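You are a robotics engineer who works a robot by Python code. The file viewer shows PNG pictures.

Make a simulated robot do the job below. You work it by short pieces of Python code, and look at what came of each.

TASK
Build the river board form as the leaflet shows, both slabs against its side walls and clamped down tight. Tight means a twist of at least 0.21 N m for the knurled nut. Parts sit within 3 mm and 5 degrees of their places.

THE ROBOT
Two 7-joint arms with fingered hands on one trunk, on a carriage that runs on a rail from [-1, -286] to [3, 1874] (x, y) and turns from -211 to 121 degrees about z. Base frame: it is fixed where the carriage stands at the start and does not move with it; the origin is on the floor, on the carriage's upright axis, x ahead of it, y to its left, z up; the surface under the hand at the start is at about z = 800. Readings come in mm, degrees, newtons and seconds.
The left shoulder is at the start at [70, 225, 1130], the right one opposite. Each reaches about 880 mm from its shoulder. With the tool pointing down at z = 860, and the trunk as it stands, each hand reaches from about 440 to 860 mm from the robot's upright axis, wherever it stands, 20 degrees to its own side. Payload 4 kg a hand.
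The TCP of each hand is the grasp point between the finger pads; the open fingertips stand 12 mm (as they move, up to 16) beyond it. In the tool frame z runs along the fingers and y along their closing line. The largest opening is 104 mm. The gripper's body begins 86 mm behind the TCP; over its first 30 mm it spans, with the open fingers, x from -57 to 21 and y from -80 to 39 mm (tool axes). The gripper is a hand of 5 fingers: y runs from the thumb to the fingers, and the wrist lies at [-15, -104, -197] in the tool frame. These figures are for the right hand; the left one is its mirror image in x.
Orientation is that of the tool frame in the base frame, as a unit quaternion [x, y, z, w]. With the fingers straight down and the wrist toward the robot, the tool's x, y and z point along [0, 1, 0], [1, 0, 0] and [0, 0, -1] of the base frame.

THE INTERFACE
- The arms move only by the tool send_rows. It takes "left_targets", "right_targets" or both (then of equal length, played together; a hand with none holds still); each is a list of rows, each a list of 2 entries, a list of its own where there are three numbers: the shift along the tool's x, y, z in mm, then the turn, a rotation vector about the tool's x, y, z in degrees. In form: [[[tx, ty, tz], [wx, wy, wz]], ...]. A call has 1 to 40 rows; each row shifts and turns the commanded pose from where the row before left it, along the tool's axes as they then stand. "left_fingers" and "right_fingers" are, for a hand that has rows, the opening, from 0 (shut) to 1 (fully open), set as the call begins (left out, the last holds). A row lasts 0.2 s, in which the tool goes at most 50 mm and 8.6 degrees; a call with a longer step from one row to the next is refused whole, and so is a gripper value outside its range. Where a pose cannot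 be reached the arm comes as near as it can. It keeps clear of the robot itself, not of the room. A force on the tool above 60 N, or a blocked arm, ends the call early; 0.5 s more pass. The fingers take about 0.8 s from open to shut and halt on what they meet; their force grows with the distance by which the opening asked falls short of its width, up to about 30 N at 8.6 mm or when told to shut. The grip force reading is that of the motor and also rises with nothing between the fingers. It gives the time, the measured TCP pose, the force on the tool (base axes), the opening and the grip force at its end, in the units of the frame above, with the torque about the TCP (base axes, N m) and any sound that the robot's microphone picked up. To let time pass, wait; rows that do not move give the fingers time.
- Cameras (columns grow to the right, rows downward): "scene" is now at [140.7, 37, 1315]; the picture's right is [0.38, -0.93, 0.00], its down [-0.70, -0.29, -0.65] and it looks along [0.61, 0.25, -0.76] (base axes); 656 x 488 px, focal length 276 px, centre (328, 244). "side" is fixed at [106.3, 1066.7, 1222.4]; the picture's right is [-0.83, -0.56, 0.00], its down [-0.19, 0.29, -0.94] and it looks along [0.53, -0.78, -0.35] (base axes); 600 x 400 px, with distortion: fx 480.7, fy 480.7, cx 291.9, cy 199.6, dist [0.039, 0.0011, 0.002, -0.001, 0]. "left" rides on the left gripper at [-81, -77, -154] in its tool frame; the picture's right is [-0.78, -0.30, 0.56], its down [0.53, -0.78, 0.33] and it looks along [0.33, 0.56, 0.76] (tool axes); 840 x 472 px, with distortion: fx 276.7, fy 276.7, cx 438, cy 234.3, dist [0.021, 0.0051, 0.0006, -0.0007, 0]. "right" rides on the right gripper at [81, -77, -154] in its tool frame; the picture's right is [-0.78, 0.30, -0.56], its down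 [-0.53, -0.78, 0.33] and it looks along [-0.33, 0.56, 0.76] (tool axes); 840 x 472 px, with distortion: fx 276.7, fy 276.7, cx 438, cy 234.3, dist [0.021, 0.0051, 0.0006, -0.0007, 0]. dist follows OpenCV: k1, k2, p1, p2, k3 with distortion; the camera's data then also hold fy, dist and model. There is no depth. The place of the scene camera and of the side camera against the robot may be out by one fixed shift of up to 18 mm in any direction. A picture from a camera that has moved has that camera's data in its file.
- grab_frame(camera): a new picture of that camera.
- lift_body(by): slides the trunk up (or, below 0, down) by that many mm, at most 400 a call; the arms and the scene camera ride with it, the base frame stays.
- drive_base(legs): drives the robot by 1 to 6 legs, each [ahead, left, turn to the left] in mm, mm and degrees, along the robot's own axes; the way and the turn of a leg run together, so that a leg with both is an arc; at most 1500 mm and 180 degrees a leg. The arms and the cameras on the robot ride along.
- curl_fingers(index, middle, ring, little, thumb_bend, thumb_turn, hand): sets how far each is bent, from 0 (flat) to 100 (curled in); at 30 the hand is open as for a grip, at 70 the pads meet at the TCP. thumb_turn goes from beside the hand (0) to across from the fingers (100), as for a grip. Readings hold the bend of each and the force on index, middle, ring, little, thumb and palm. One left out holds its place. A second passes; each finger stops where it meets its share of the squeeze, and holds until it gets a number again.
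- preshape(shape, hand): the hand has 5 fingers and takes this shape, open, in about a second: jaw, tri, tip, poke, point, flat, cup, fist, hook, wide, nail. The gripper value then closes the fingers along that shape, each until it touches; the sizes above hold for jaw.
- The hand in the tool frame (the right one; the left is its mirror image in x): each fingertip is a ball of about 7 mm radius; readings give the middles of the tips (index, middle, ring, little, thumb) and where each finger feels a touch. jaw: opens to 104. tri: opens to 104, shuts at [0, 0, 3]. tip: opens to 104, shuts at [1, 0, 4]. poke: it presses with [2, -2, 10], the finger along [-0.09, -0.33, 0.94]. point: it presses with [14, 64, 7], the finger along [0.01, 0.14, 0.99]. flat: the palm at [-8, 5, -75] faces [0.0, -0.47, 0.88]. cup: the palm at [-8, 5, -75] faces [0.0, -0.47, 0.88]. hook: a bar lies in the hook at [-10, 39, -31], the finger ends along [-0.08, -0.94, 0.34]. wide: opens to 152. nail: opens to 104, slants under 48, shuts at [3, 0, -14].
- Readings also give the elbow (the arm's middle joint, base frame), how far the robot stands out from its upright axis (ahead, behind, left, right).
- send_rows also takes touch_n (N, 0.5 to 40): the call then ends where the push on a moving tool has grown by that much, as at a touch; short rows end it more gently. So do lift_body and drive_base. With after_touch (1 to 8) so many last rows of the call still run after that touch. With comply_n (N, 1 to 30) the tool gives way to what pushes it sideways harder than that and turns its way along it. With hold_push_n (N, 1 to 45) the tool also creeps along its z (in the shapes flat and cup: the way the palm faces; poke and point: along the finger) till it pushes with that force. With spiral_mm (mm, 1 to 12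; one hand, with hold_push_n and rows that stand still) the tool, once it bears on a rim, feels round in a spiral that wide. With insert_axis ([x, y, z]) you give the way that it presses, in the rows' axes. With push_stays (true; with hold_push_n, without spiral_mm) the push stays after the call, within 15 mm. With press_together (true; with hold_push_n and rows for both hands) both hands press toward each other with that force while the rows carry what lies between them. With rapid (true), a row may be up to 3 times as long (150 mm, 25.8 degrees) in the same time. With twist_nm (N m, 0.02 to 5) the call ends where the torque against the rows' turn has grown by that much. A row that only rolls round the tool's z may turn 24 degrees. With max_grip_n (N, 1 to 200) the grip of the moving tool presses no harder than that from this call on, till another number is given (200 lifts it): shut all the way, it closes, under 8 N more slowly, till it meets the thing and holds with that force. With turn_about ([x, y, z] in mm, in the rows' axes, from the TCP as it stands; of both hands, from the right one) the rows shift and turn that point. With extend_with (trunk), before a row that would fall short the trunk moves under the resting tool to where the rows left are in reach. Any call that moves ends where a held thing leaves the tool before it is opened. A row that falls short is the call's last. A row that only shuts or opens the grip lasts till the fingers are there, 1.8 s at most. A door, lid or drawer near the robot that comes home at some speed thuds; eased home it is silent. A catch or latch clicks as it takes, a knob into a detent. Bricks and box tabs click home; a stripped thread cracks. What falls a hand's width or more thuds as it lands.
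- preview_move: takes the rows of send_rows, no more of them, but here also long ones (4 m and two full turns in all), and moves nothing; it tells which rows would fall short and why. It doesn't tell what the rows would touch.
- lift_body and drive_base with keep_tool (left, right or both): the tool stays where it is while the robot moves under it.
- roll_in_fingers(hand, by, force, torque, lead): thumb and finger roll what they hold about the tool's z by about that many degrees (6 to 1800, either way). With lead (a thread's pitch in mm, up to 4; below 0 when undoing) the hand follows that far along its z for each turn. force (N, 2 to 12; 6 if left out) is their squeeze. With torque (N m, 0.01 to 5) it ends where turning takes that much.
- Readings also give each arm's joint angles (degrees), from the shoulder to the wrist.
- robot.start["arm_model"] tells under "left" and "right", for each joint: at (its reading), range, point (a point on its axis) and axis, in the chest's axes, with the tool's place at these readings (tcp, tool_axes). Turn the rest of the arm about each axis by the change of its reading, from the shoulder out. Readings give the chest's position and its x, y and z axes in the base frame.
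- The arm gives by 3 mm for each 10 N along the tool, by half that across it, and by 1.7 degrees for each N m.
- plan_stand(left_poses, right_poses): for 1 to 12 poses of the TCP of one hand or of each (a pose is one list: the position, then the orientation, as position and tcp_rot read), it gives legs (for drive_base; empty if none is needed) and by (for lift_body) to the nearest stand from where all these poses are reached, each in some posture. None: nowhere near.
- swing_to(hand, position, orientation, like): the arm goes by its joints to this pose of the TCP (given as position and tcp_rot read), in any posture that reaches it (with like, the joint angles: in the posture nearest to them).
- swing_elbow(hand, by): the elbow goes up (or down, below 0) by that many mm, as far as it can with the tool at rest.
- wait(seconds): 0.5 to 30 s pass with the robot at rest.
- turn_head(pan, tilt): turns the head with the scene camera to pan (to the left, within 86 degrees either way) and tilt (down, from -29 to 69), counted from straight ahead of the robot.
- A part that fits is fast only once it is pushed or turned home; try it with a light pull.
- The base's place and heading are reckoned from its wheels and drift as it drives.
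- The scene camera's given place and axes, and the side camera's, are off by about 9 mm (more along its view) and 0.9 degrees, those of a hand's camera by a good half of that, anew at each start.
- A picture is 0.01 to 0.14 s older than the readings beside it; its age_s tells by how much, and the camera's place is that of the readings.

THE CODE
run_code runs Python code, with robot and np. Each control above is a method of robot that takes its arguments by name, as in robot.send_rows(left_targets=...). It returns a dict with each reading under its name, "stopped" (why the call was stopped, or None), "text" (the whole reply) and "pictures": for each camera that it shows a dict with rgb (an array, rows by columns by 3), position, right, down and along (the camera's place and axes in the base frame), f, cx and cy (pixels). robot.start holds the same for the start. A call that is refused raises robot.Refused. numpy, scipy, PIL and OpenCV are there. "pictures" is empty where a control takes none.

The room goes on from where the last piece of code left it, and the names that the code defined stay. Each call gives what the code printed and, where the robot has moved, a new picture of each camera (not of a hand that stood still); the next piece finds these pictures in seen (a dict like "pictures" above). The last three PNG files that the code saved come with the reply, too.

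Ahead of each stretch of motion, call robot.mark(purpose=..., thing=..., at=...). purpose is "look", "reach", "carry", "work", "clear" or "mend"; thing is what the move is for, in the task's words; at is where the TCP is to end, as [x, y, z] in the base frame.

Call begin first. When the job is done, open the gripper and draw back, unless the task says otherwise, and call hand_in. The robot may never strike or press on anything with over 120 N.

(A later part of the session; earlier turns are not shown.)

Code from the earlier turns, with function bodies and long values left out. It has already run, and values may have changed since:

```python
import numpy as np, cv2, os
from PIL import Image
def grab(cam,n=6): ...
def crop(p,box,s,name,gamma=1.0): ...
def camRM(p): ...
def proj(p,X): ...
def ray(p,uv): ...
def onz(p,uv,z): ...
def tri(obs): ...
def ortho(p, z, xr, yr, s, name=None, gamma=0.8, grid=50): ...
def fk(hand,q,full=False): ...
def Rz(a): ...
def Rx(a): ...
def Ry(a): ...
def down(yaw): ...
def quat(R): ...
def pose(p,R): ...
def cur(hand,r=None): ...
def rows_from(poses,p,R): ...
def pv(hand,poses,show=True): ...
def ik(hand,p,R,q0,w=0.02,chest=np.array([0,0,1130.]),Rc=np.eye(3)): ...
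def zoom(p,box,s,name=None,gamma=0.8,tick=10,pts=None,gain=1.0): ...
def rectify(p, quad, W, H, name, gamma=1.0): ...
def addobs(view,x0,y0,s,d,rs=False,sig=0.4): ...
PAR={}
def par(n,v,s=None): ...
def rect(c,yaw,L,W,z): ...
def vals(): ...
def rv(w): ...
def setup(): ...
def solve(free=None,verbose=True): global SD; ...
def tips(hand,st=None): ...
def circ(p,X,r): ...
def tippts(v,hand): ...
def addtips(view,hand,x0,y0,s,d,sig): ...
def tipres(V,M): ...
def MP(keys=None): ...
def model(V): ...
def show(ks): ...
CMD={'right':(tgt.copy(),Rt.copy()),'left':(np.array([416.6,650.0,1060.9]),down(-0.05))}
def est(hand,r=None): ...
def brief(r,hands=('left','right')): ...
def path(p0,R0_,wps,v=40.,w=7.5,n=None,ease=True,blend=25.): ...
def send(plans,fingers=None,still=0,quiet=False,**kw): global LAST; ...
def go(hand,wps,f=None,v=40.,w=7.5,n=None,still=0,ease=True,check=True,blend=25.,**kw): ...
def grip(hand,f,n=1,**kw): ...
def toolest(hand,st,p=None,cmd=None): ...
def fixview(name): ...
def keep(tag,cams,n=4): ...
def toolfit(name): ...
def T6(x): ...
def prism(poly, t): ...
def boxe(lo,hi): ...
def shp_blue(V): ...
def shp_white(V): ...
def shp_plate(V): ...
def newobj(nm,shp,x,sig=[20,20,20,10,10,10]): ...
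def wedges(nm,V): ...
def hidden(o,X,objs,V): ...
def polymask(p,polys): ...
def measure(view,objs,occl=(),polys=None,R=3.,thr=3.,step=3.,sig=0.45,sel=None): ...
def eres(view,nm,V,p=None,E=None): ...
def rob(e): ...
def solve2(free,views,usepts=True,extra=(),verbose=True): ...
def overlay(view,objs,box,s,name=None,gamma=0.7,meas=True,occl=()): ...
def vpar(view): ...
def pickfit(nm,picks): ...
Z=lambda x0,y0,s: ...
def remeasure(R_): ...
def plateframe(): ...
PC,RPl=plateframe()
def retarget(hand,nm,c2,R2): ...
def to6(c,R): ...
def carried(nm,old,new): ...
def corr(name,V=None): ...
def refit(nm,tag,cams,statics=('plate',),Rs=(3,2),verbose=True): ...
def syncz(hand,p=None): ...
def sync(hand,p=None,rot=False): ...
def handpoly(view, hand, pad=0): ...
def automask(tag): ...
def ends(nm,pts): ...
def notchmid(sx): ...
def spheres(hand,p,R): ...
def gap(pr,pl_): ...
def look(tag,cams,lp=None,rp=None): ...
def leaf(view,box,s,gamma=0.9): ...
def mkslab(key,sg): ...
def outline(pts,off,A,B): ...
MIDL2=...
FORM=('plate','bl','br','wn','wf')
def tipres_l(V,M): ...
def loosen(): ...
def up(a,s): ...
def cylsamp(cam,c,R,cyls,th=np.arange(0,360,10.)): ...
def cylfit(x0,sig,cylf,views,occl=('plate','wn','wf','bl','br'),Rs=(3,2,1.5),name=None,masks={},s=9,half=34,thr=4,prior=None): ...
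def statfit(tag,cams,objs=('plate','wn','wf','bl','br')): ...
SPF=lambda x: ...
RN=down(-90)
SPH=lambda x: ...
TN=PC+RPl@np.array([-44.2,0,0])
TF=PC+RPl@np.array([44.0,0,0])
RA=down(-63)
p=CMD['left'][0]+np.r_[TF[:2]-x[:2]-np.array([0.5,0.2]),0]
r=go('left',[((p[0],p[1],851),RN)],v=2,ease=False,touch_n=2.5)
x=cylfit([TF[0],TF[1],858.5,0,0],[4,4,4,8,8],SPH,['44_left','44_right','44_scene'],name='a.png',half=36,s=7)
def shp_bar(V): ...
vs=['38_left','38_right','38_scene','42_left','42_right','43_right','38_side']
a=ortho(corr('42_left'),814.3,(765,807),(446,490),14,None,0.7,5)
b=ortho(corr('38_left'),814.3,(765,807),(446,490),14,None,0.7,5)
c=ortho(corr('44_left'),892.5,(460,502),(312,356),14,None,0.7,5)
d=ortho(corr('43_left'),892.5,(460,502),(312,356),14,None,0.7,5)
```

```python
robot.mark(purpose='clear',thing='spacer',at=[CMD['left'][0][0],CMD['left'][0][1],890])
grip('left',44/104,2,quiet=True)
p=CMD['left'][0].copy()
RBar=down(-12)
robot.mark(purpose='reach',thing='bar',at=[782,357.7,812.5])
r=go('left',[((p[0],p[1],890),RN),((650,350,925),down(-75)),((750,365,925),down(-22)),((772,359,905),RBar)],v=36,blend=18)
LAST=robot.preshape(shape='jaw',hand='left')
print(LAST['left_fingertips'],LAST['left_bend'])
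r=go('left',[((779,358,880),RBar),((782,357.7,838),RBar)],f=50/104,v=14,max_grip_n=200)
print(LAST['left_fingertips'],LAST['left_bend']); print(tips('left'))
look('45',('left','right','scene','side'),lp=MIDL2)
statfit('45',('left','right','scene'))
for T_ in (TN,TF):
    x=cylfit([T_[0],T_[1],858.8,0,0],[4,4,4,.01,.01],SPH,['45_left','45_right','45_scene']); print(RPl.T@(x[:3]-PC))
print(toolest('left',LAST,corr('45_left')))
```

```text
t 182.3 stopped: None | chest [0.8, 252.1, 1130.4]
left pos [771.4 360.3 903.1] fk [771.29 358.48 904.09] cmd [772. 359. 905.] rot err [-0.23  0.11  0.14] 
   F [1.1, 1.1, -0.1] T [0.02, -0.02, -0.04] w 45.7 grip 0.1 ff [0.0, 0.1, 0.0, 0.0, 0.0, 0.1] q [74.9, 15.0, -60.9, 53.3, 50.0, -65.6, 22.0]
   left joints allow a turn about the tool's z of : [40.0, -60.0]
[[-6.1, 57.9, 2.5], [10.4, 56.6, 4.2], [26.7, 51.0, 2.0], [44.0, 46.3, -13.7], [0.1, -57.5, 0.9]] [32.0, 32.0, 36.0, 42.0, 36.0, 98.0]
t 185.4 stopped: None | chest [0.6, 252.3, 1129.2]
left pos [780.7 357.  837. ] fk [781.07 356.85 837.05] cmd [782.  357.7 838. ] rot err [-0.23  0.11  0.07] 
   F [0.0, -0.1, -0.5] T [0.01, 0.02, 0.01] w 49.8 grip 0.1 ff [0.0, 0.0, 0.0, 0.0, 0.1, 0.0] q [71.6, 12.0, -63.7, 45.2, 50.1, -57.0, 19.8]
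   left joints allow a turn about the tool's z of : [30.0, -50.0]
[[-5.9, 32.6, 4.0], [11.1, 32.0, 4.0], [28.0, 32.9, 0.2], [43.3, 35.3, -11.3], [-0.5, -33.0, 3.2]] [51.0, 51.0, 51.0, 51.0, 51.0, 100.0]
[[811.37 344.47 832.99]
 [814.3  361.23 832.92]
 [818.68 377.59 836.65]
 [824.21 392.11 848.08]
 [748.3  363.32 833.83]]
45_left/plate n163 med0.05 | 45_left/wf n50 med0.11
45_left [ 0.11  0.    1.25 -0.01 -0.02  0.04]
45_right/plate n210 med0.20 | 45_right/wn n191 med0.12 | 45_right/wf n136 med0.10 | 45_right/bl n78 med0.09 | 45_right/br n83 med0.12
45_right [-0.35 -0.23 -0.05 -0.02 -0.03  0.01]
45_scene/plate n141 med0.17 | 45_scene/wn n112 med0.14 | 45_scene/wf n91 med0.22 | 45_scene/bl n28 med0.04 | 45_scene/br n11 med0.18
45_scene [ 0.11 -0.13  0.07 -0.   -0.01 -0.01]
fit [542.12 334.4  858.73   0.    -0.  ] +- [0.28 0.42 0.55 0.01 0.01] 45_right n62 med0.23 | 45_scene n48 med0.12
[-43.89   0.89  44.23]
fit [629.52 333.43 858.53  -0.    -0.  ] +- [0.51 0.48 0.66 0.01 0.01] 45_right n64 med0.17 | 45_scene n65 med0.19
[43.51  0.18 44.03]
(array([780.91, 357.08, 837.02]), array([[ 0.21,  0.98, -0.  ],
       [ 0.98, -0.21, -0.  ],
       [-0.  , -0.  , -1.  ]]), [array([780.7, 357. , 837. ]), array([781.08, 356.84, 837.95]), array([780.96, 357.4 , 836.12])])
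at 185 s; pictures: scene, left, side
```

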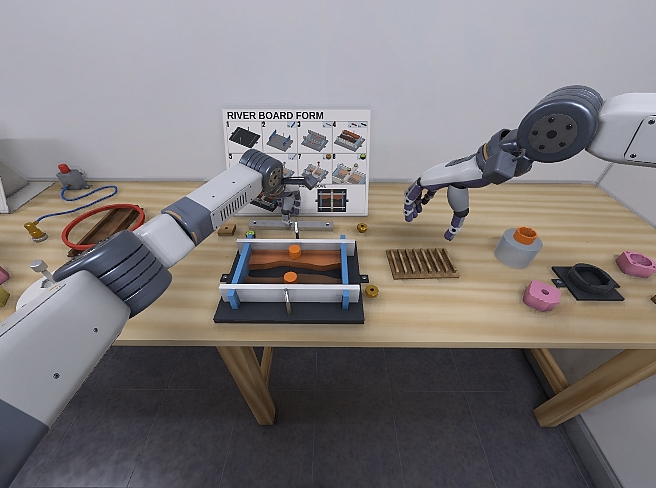

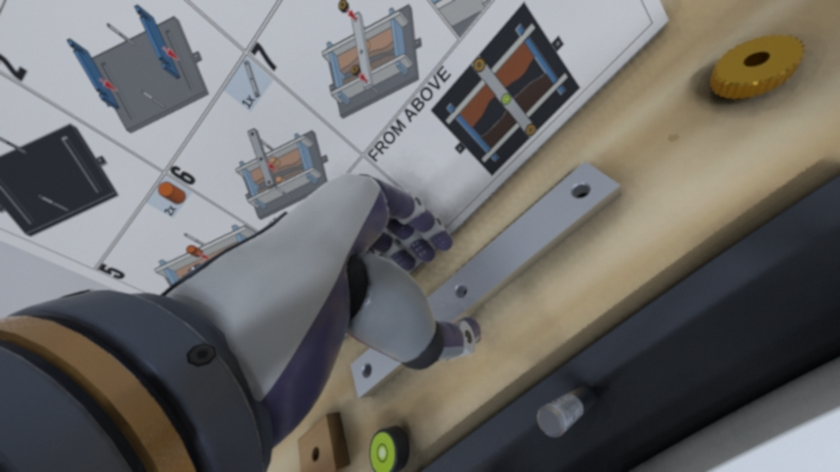

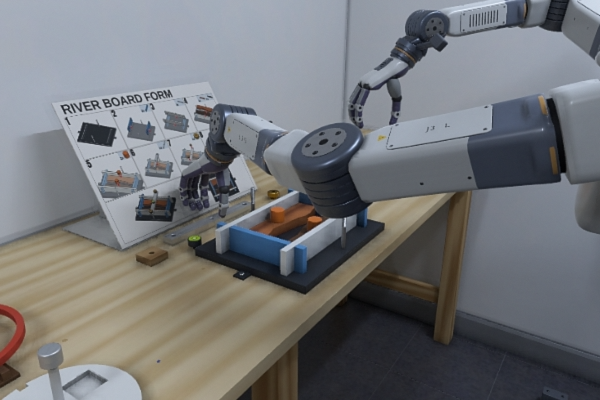

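```python
r=go('left',[((781.6,358.2,813.6),RBar)],f=42/104,v=7,touch_n=3)
print(tips('left'))
if r['stopped'] is None:
    r=grip('left',0,7); print(r['left_fingertips'])
    look('46',('left','right','scene'),lp=MIDL2)
    newobj('b46',shp_bar,PAR['o_bar0'][0])
    refit('b46','46',('left','right','scene'),statics=FORM)
    overlay('46_left',['b46'],(330,120,680,440),3,'a.png',meas=False)
```

```text
t 186.8 stopped: None | chest [0.6, 252.4, 1129.2]
left pos [781.1 357.9 812.9] fk [779.97 357.55 812.1 ] cmd [781.6 358.2 813.6] rot err [-0.23  0.11  0.07] 
   F [0.3, 0.4, 0.9] T [0.0, 0.02, 0.0] w 42.2 grip 0.0 ff [0.0, 0.1, 0.0, 0.0, 0.0, 0.0] q [69.7, 11.3, -63.7, 43.4, 49.3, -54.5, 19.3]
   left joints allow a turn about the tool's z of : [30.0, -50.0]
[[807.53 346.58 809.5 ]
 [810.94 362.72 808.53]
 [814.69 379.01 812.45]
 [820.64 394.06 824.88]
 [752.64 363.49 809.73]]
t 189.0 stopped: None | chest [0.7, 252.2, 1129.2]
left pos [781.2 357.6 813. ] fk [780.44 357.47 812.9 ] cmd [781.6 358.2 813.6] rot err [-0.23  0.11  0.07] 
   F [-0.6, 0.0, 0.8] T [-0.03, 0.02, -0.04] w 20.6 grip 29.3 ff [15.0, 7.1, 4.3, 0.1, 26.5, 0.1] q [69.7, 11.4, -63.6, 43.5, 49.4, -54.4, 19.2]
   left_mean force : [0.0, -0.15, 0.14]
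   left_touch : [[-5.9, 15.4, 3.8], [11.4, 13.3, 3.8], [25.7, 10.2, 0.2], None, [0.6, -14.6, 2.0]]
   right_mean force : [0.22, -0.03, 0.0]
   left joints allow a turn about the tool's z of : [30.0, -50.0]
[[-5.1, 20.1, 3.9], [12.5, 17.9, 3.8], [26.8, 14.0, -0.3], [43.1, 15.3, -11.6], [-1.8, -17.3, 1.4]]
46_left/b46 n269 med0.08 | 46_left/plate n172 med0.08 | 46_left/wf n3 med1.85 | 46_right/b46 n83 med0.17 | 46_right/plate n207 med0.18 | 46_right/bl n78 med0.10 | 46_right/br n83 med0.13 | 46_right/wn n191 med0.13 | 46_right/wf n136 med0.11 | 46_scene/b46 n63 med0.26 | 46_scene/plate n141 med0.17 | 46_scene/bl n28 med0.05 | 46_scene/br n11 med0.17 | 46_scene/wn n112 med0.15 | 46_scene/wf n88 med0.21
o_b46 [781.68 361.47 813.32   0.23  -0.19  88.79] +- [0.15 0.55 0.33 0.38 0.23 0.13]
v_46_left [-0.11 -0.17 -0.06 -0.02  0.01  0.01] +- [0.16 0.52 0.33 0.06 0.06 0.03]
v_46_right [-0.2  -0.43 -0.09 -0.02 -0.06 -0.01] +- [0.25 0.23 0.32 0.04 0.04 0.03]
v_46_scene [ 0.28 -0.18 -0.03 -0.01  0.   -0.02] +- [0.34 0.36 0.46 0.03 0.03 0.03]
b46 in plate frame [195.59  28.66  -1.17   0.23  -0.19  88.95]
at 189 s; pictures: scene, left, side, a.png
```

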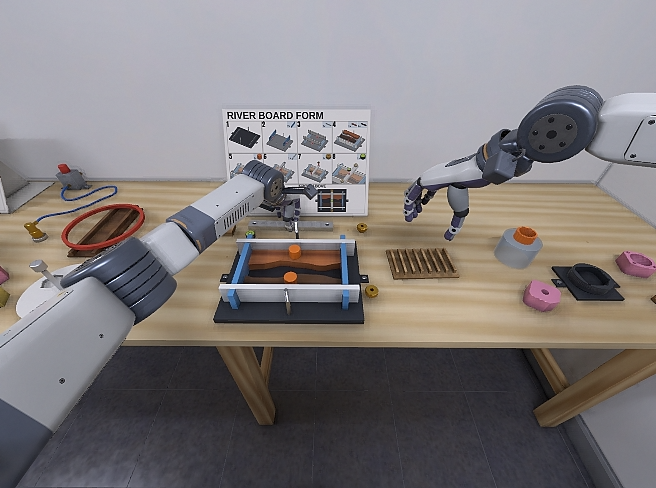

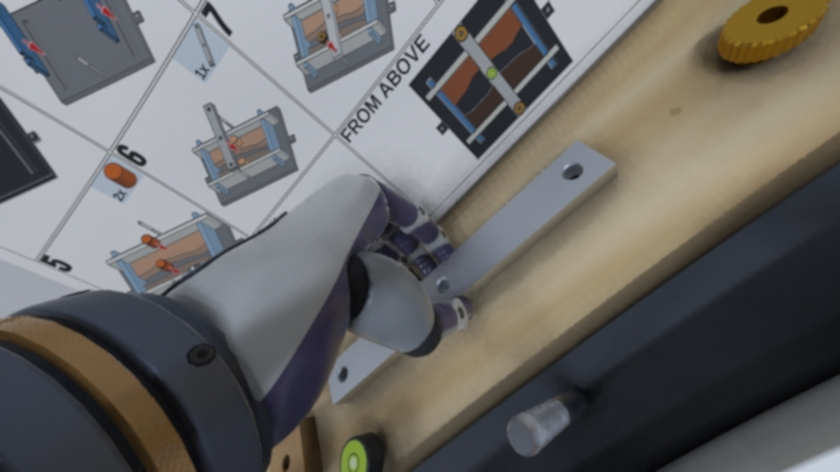

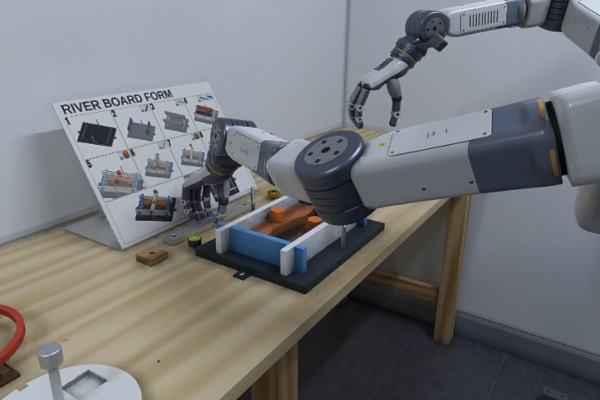

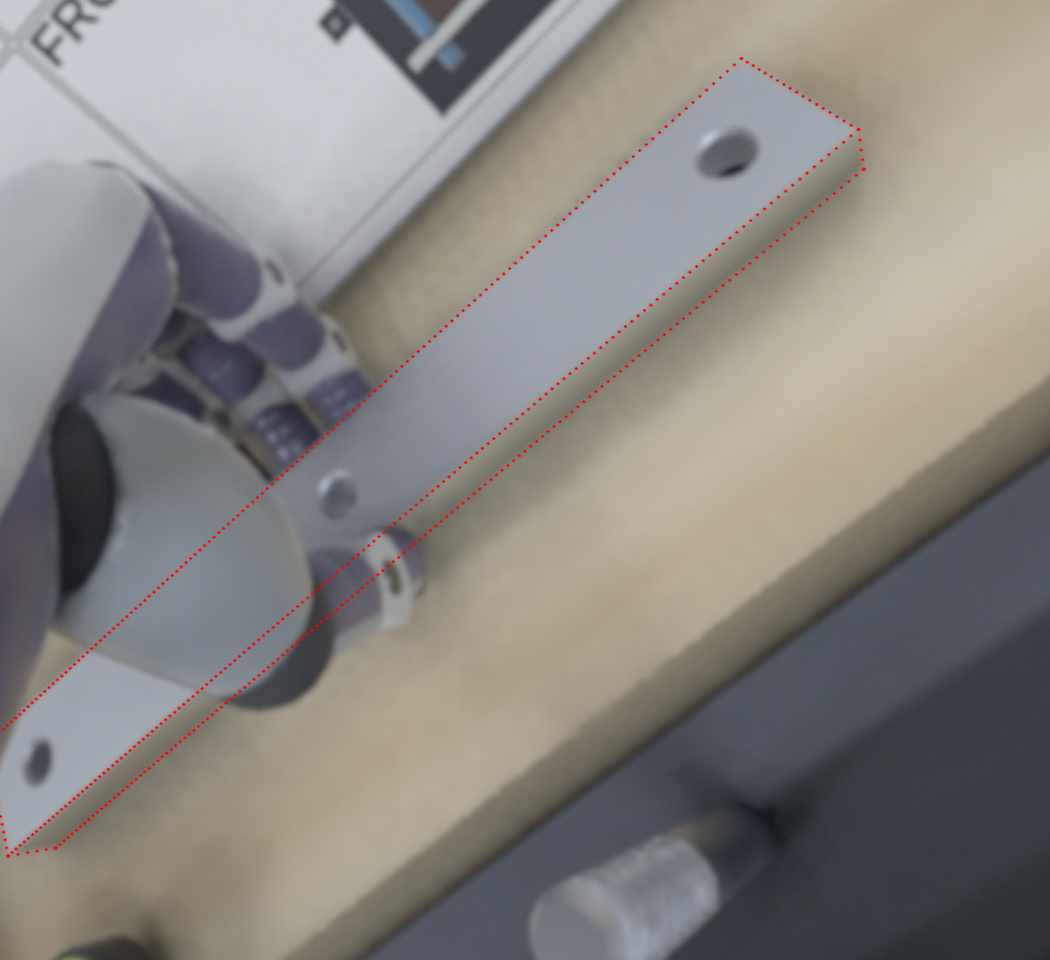

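```python
old=(CMD['left'][0].copy(),CMD['left'][1])
pT,RT=retarget('left','b46',PC+np.array([0,0,916-814.5]),RPl)
print(pT,np.degrees(np.arctan2(RT[1,1],RT[0,1])))
robot.mark(purpose='carry',thing='bar',at=[pT[0],pT[1],pT[2]-42])
p=old[0]
r=go('left',[((p[0],p[1],840),RBar)],v=10)
r=go('left',[((p[0]-8,p[1],895),RBar),((745,354,932),down(-20)),((pT[0]+12,pT[1]+2,932),down(-96)),(pT,RT)],v=30,w=6.5,blend=16)
print(r['left_fingertips'],r['left_mean force'] if 'left_mean force' in r else '')
look('47',('left','right','scene','side'),lp=MIDL2)
newobj('b47',shp_bar,carried('b46',old,CMD['left']))
refit('b47','47',('left','right','scene'),statics=FORM,Rs=(5,3,2))
overlay('47_left',['b47'],(300,100,640,470),3,'a.png',meas=False)
overlay('47_right',['b47'],(170,0,450,230),4.5,'b.png',meas=False)
ends('b47',[(105.7,0,-14.3),(-105.7,0,-14.3)])
```

```text
[582.74 333.41 916.28] -100.95377715217484
t 190.4 stopped: None | chest [0.9, 252.3, 1129.1]
left pos [782.1 359.5 839.1] fk [782.25 358.45 839.06] cmd [781.6 358.2 840. ] rot err [-0.23  0.11  0.14] 
   F [0.6, 0.0, -2.0] T [0.01, 0.0, -0.01] w 20.0 grip 29.9 ff [15.7, 7.4, 3.6, 0.0, 26.7, 0.0] q [71.5, 12.0, -62.8, 45.2, 49.6, -57.3, 19.4]
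   left_touch : [[-5.8, 16.1, 3.8], [11.2, 13.9, 4.0], [27.3, 9.0, -0.4], None, [-0.4, -14.0, 1.9]]
   left joints allow a turn about the tool's z of : [30.0, -50.0]
t 194.4 stopped: None | chest [0.8, 252.7, 1131.2]
left pos [581.7 333.5 914.1] fk [581.62 332.48 915.79] cmd [582.74 333.41 916.28] rot err [-0.1   0.07 -0.07] 
   F [0.4, 0.1, -2.4] T [0.0, 0.01, -0.03] w 19.6 grip 29.6 ff [14.2, 9.7, 4.5, 0.0, 28.4, 0.0] q [67.8, 25.8, -54.3, 74.9, 95.6, -88.6, -57.6]
   left_touch : [[-5.8, 15.0, 3.6], [9.3, 13.0, 3.4], [27.7, 10.6, 0.9], None, [1.3, -14.8, 1.8]]
   left joints allow a turn about the tool's z of : [110.0, -220.0]
[[-5.2, 18.2, 3.9], [10.2, 16.9, 3.4], [28.1, 14.2, -0.6], [43.1, 15.3, -11.6], [0.8, -18.2, 2.2]] 
47_left/b47 n204 med0.29 | 47_left/plate n217 med0.19 | 47_left/bl n112 med0.35 | 47_left/br n45 med0.24 | 47_left/wn n106 med0.15 | 47_left/wf n60 med0.24 | 47_right/b47 n138 med0.17 | 47_right/plate n170 med0.19 | 47_right/bl n55 med0.05 | 47_right/br n83 med0.14 | 47_right/wn n147 med0.12 | 47_right/wf n90 med0.11 | 47_scene/b47 n19 med0.11 | 47_scene/plate n143 med0.19 | 47_scene/bl n28 med0.11 | 47_scene/br n11 med0.14 | 47_scene/wn n99 med0.23 | 47_scene/wf n58 med0.24
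o_b47 [586.6  332.67 915.08  -0.92  -0.83  -2.32] +- [0.14 0.11 0.14 0.31 0.09 0.07]
v_47_left [ 0.92  0.58 -0.62 -0.05  0.06 -0.07] +- [0.17 0.16 0.12 0.04 0.04 0.02]
v_47_right [-0.02 -0.52  0.02 -0.02 -0.01 -0.01] +- [0.28 0.23 0.32 0.04 0.04 0.04]
v_47_scene [ 0.07 -0.2  -0.12 -0.02 -0.   -0.01] +- [0.36 0.35 0.47 0.03 0.03 0.03]
b47 in plate frame [  0.59  -0.72 100.58  -0.92  -0.83  -2.16]
[106.41  -4.93  87.82]
[-104.82    3.03   84.75]
at 194 s; pictures: scene, left, side, a.png, b.png
```

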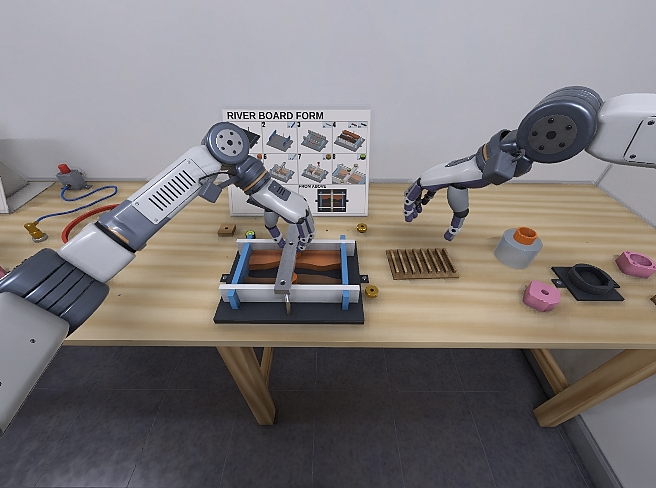

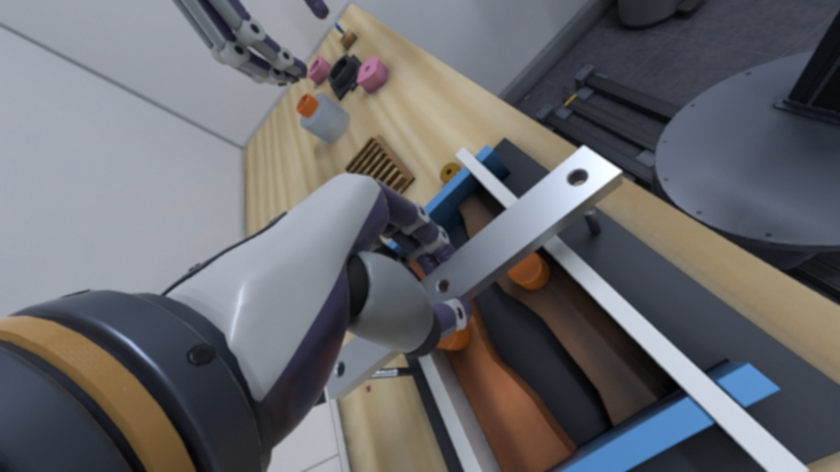

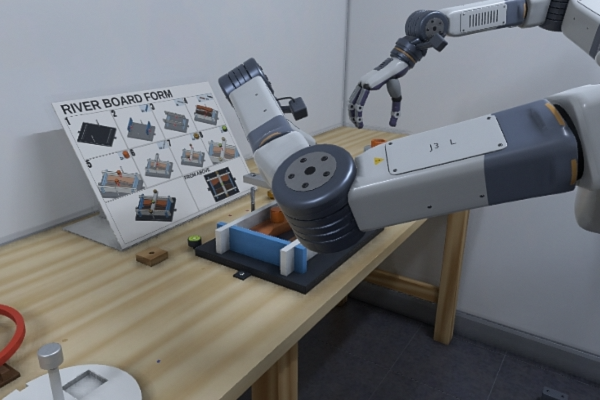

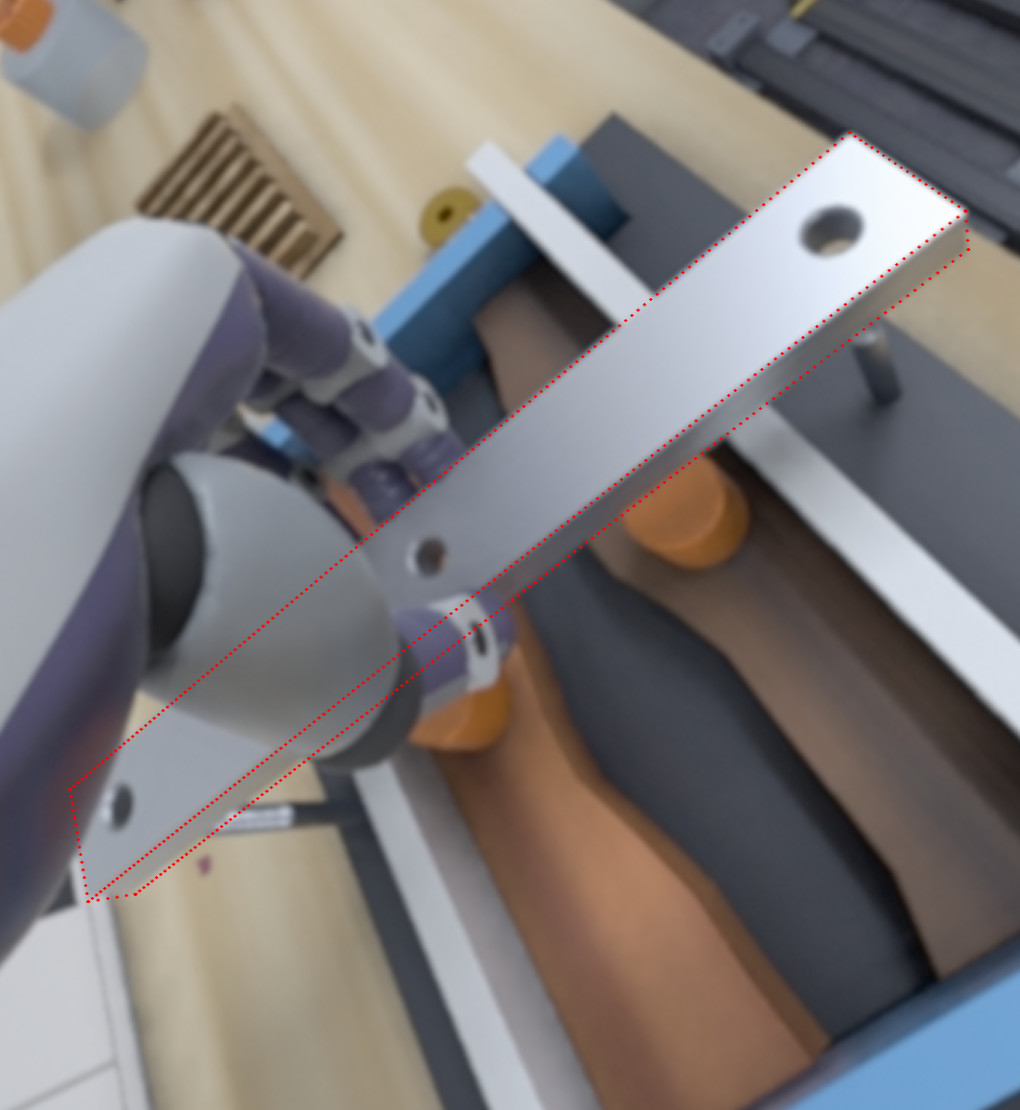

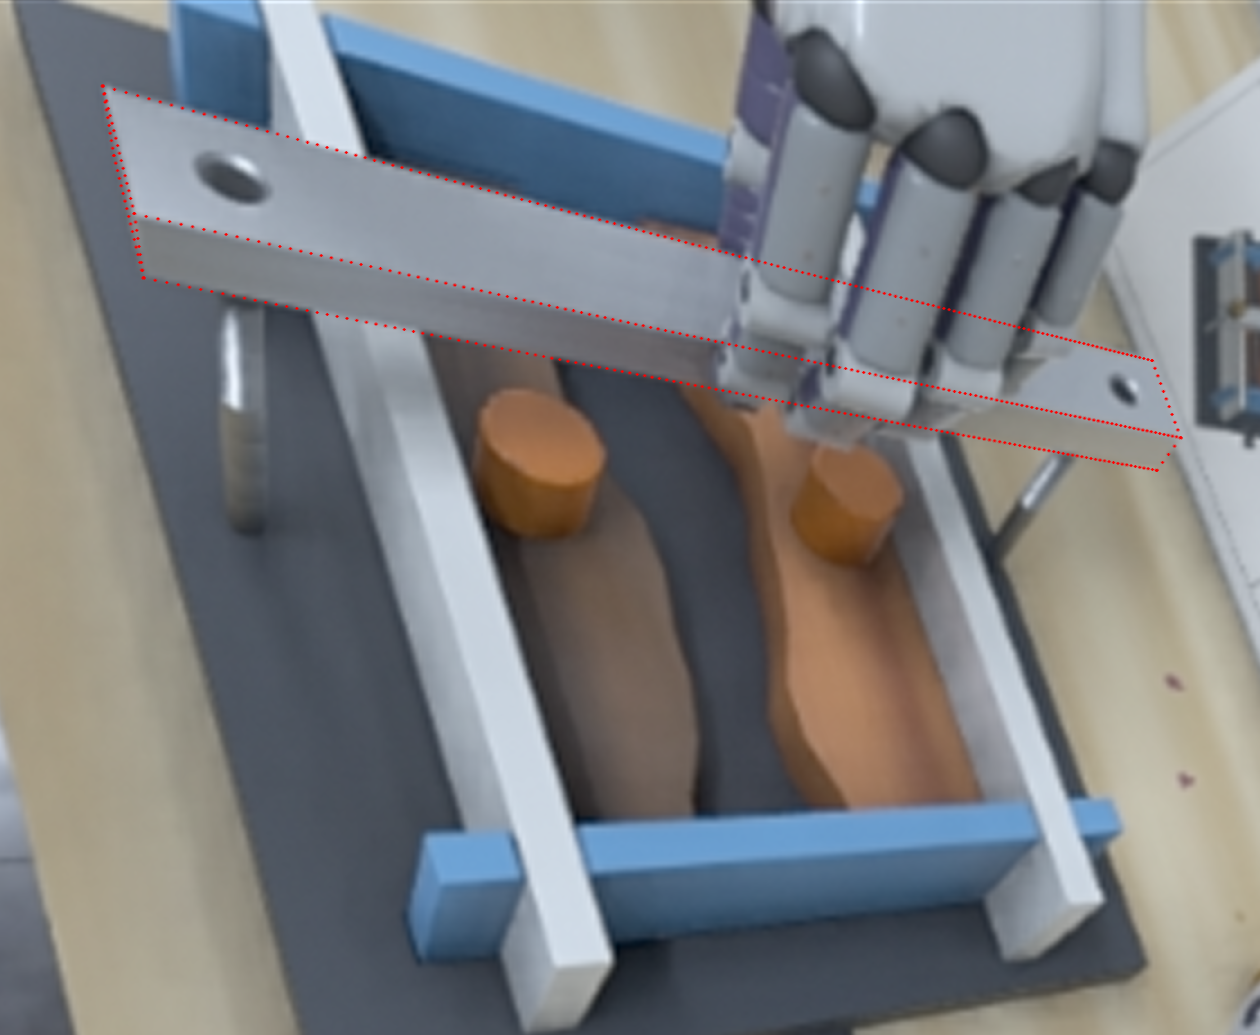

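```python
STF=lambda x:[(x[5],-1.2,-35)]
sN=cylfit([480.4,333.7,892.5,0,0,4],[2,2,1,.01,.01,.3],STF,['43_left','44_left','40_left','41_left','38_right','45_right'],occl=None,name='a.png',half=30,s=7)
sF=cylfit([691.6,333.1,892.5,0,0,4],[2,2,1,.01,.01,.3],STF,['42_left','45_left','46_left','38_right'],occl=None,name='b.png',half=36,s=7)
print(RPl.T@(sN[:3]-PC),RPl.T@(sF[:3]-PC))
old=(CMD['left'][0].copy(),CMD['left'][1])
pT,RT=retarget('left','b47',PC+np.array([0,0,95.5]),RPl)
r=go('left',[(pT,RT)],n=4,ease=False,still=1)
look('48',('left','right','scene'),lp=MIDL2)
newobj('b48',shp_bar,carried('b47',old,CMD['left']))
refit('b48','48',('left','right','scene'),statics=FORM,Rs=(3,2))
overlay('48_right',['b48'],(170,0,450,230),4.5,'c.png',meas=False)
ends('b48',[(105.7,0,-14.3),(-105.7,0,-14.3)])
```

```text
fit [480.15 333.69 893.78   0.     0.     3.85] +- [0.05 0.07 0.1  0.01 0.01 0.04] 43_left n50 med0.52 | 44_left n49 med0.41 | 40_left n56 med0.58 | 41_left n57 med0.51 | 38_right n54 med0.34 | 45_right n54 med0.32
fit [691.98 332.78 893.6   -0.     0.     3.93] +- [0.04 0.06 0.14 0.01 0.01 0.03] 42_left n61 med0.49 | 45_left n62 med0.36 | 46_left n48 med0.57 | 38_right n57 med0.42
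[-105.86    0.     79.28] [105.98  -0.3   79.11]
t 195.6 stopped: None | chest [0.8, 252.6, 1131.2]
left pos [582.2 332.5 908.7] fk [581.72 333.79 911.15] cmd [582.14 333.96 911.26] rot err [ 0.18 -0.16  0.07] 
   F [-0.4, 0.3, -1.7] T [-0.03, -0.01, -0.01] w 19.6 grip 30.2 ff [14.6, 9.1, 4.2, 0.0, 27.8, 0.0] q [67.7, 26.0, -54.9, 75.4, 94.4, -88.0, -55.0]
   left_touch : [[-5.6, 14.4, 3.5], [9.6, 13.9, 3.5], [27.5, 10.0, -0.5], None, [0.5, -14.1, 1.9]]
   left joints allow a turn about the tool's z of : [110.0, -220.0]
48_left/b48 n255 med0.12 | 48_left/plate n216 med0.19 | 48_left/bl n103 med0.40 | 48_left/br n47 med0.24 | 48_left/wn n104 med0.17 | 48_left/wf n59 med0.34 | 48_right/b48 n131 med0.21 | 48_right/plate n172 med0.18 | 48_right/bl n55 med0.05 | 48_right/br n83 med0.15 | 48_right/wn n144 med0.13 | 48_right/wf n87 med0.11 | 48_scene/b48 n17 med0.12 | 48_scene/plate n142 med0.18 | 48_scene/bl n28 med0.09 | 48_scene/br n11 med0.11 | 48_scene/wn n98 med0.23 | 48_scene/wf n57 med0.25
o_b48 [586.48 333.12 910.38   0.14  -0.3    0.03] +- [0.13 0.09 0.13 0.29 0.08 0.05]
v_48_left [ 1.02  0.65 -0.12 -0.1   0.1   0.  ] +- [0.16 0.17 0.11 0.04 0.04 0.02]
v_48_right [-0.07 -0.38 -0.01 -0.02 -0.02 -0.01] +- [0.28 0.23 0.31 0.04 0.04 0.04]
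v_48_scene [ 0.06 -0.17 -0.12 -0.01 -0.   -0.01] +- [0.36 0.35 0.47 0.03 0.03 0.03]
b48 in plate frame [ 0.47 -0.27 95.89  0.14 -0.3   0.2 ]
[106.25   0.13  82.14]
[-105.15   -0.59   81.03]
at 196 s; pictures: scene, left, side, a.png, b.png, c.png
```

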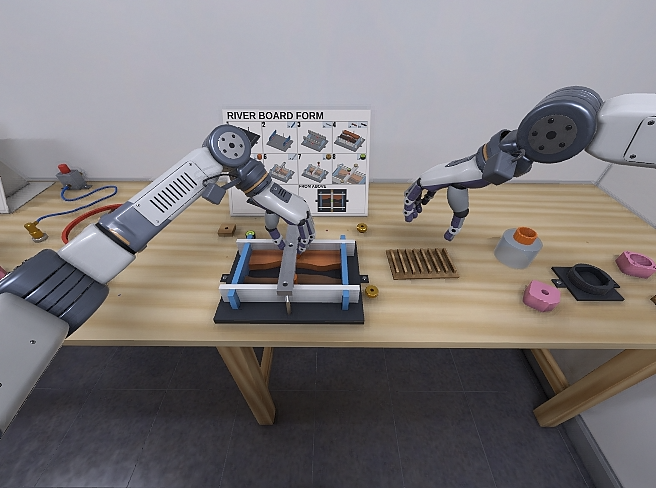

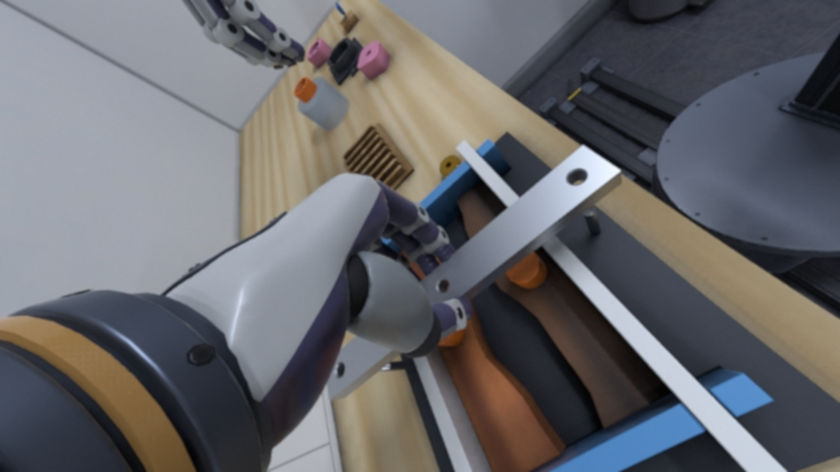

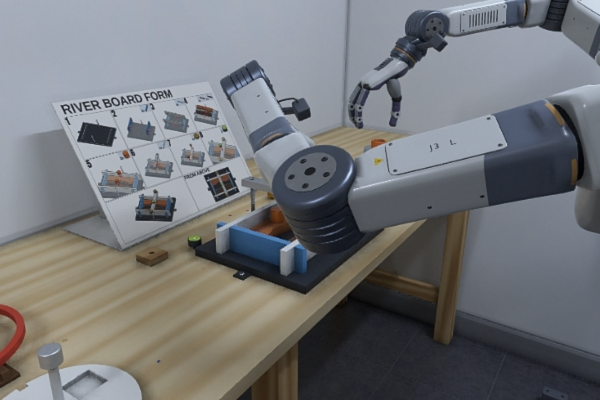

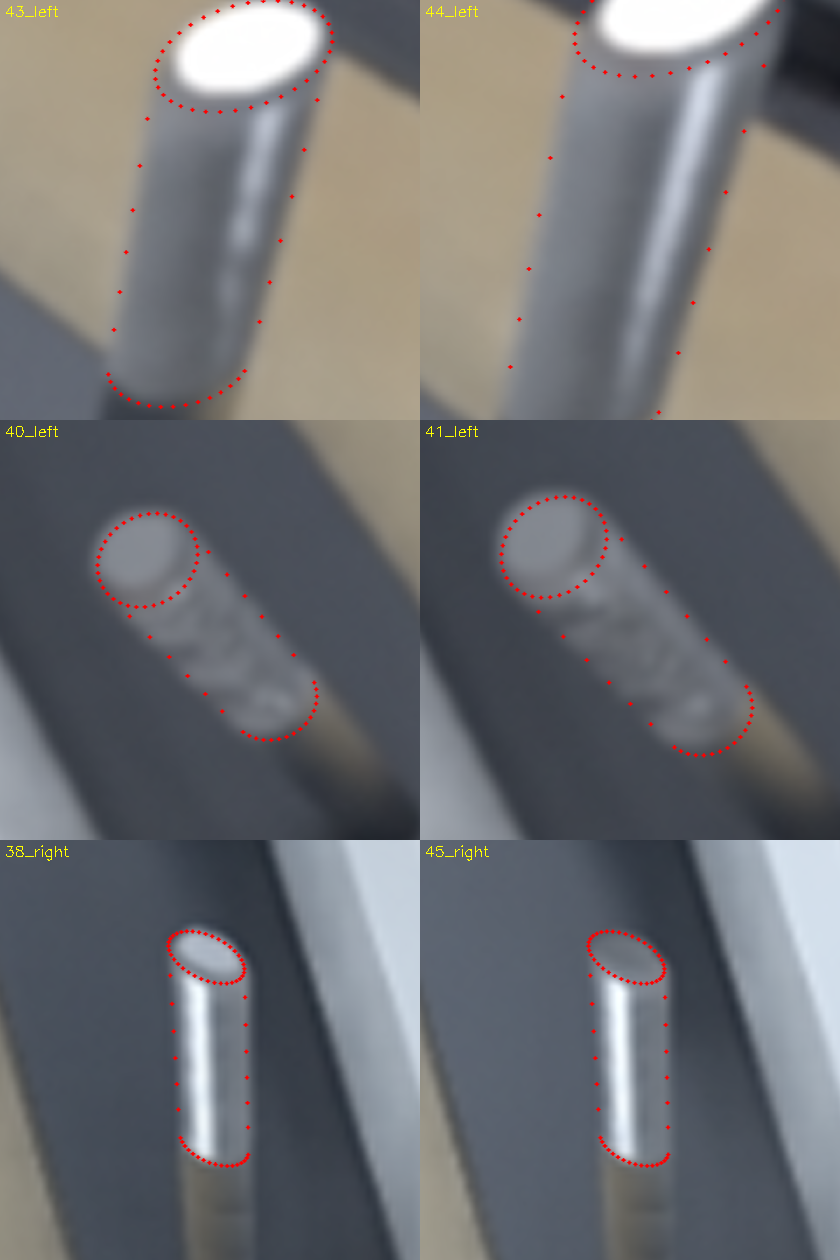

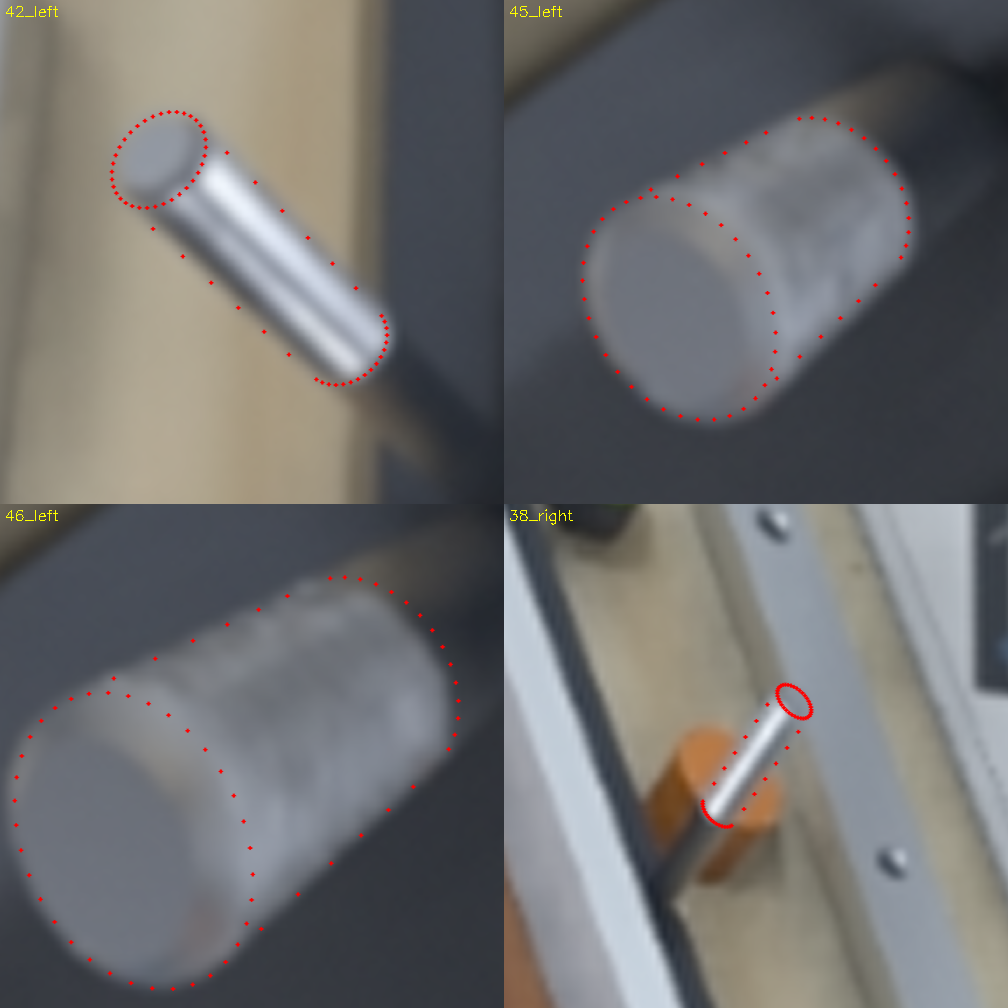

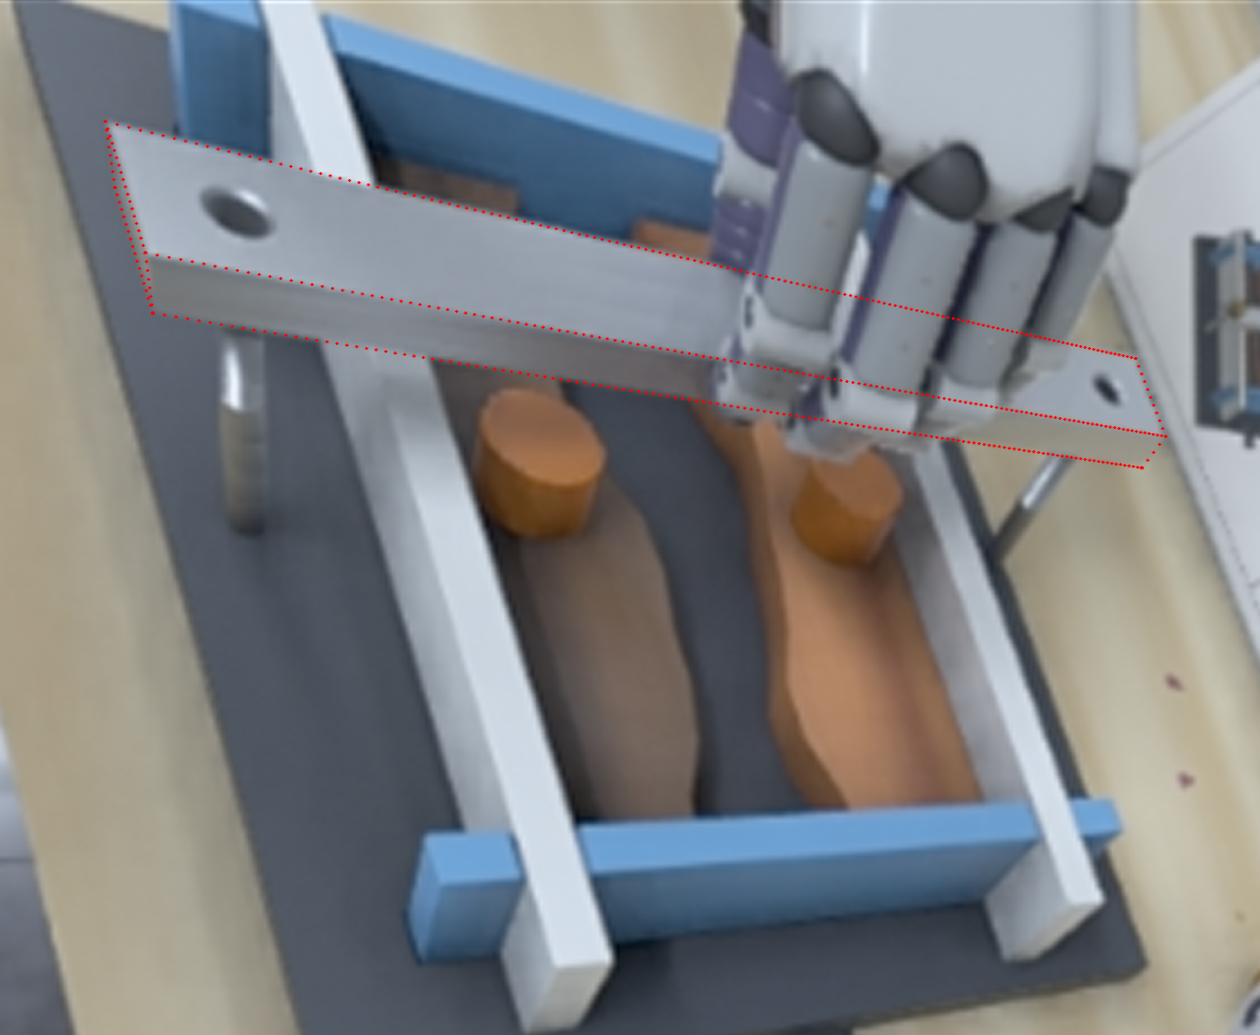

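```python
old=(CMD['left'][0].copy(),CMD['left'][1])
pT,RT=retarget('left','b48',PC+np.array([0.05,-0.1,94.8]),RPl)
r=go('left',[(pT,RT),(pT-np.array([0,0,11]),RT)],v=2.5,ease=False,touch_n=2.5,blend=0.5)
if r['stopped'] is None:
    r=go('left',[(pT-np.array([0,0,30]),RT)],v=5,ease=False,touch_n=4)
if r['stopped'] is None:
    r=go('left',[(pT-np.array([0,0,41]),RT)],v=2.5,ease=False,touch_n=4)
if r['stopped']: syncz('left')
look('49',('left','right','scene'),lp=MIDL2)
newobj('b49',shp_bar,carried('b48',old,CMD['left']))
refit('b49','49',('left','right','scene'),statics=FORM,Rs=(4,3,2))
overlay('49_right',['b49'],(170,0,450,230),4.5,'c.png',meas=False)
ends('b49',[(105.7,0,-14.3),(-105.7,0,-14.3)])
```

```text
t 197.0 stopped: None | chest [0.9, 252.7, 1131.2]
left pos [581.8 334.8 898.9] fk [581.8  334.24 898.89] cmd [581.72 334.14 899.2 ] rot err [-0.32  0.17  0.27] 
   F [-0.4, 0.0, -2.9] T [0.01, 0.02, -0.01] w 19.6 grip 30.3 ff [14.5, 9.1, 4.3, 0.0, 27.8, 0.0] q [66.5, 25.9, -54.9, 74.6, 94.4, -87.4, -56.2]
   left_touch : [[-5.3, 14.9, 4.2], [10.1, 13.4, 4.6], [27.6, 10.4, 0.6], None, [0.9, -14.1, 2.2]]
   left joints allow a turn about the tool's z of : [110.0, -220.0]
t 198.3 stopped: None | chest [0.9, 252.6, 1131.2]
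left pos [582.3 333.7 878.5] fk [581.43 334.12 880.08] cmd [581.72 334.14 880.2 ] rot err [-0.32  0.17  0.27] 
   F [-0.6, 0.5, -1.7] T [-0.02, -0.01, -0.03] w 19.6 grip 30.3 ff [14.5, 9.2, 4.4, 0.0, 27.8, 0.1] q [64.8, 25.8, -55.2, 74.1, 93.6, -86.2, -57.6]
   left_touch : [[-5.6, 15.2, 4.3], [9.7, 12.9, 3.6], [26.9, 10.3, -0.3], None, [0.6, -14.0, 1.9]]
   left joints allow a turn about the tool's z of : [110.0, -220.0]
t 199.9 stopped: stopped in row 5 (left hand): the force on the tool changed by as much as was asked; the commanded pose now lies on the row's line, as far along as the tool got | chest [0.7, 252.6, 1131.1]
left pos [580.9 333.7 873.1] fk [581.33 334.49 874.01] cmd [581.72 334.14 869.2 ] rot err [-0.32  0.17  0.16] 
   F [0.3, -0.8, -2.2] T [-0.02, 0.0, -0.04] w 19.6 grip 29.9 ff [14.7, 8.8, 4.2, 0.0, 27.5, 0.0] q [64.2, 25.8, -55.2, 74.0, 93.2, -85.8, -58.0]
   left_touch : [[-6.8, 15.4, 4.7], [10.2, 13.1, 4.7], [26.7, 8.9, 0.1], None, [0.4, -13.6, 1.9]]
   left joints allow a turn about the tool's z of : [110.0, -220.0]
   stopped in row 5 (left hand) : the force on the tool changed by as much as was asked; the commanded pose now lies on the row's line, as far along as the tool got
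49_left/b49 n241 med0.14 | 49_left/plate n223 med0.20 | 49_left/bl n106 med0.44 | 49_left/br n56 med0.21 | 49_left/wn n132 med0.12 | 49_left/wf n64 med0.19 | 49_right/b49 n111 med0.19 | 49_right/plate n178 med0.20 | 49_right/bl n51 med0.05 | 49_right/br n83 med0.12 | 49_right/wn n152 med0.15 | 49_right/wf n69 med0.11 | 49_scene/b49 n16 med0.17 | 49_scene/plate n143 med0.18 | 49_scene/bl n28 med0.09 | 49_scene/br n11 med0.14 | 49_scene/wn n94 med0.25 | 49_scene/wf n47 med0.22
o_b49 [586.52 333.51 873.71  -0.76   0.07   0.13] +- [0.13 0.08 0.14 0.31 0.09 0.05]
v_49_left [ 1.36  0.42 -0.17 -0.11  0.09  0.01] +- [0.12 0.14 0.1  0.04 0.03 0.02]
v_49_right [ 0.12 -0.47 -0.05 -0.02  0.01 -0.02] +- [0.28 0.24 0.32 0.04 0.04 0.03]
v_49_scene [ 0.12 -0.22 -0.17 -0.02  0.   -0.01] +- [0.36 0.35 0.48 0.03 0.03 0.03]
b49 in plate frame [ 0.51  0.13 59.21 -0.76  0.07  0.3 ]
[106.19   0.49  44.79]
[-105.21   -0.61   45.03]
at 200 s; pictures: scene, left, side, c.png
```

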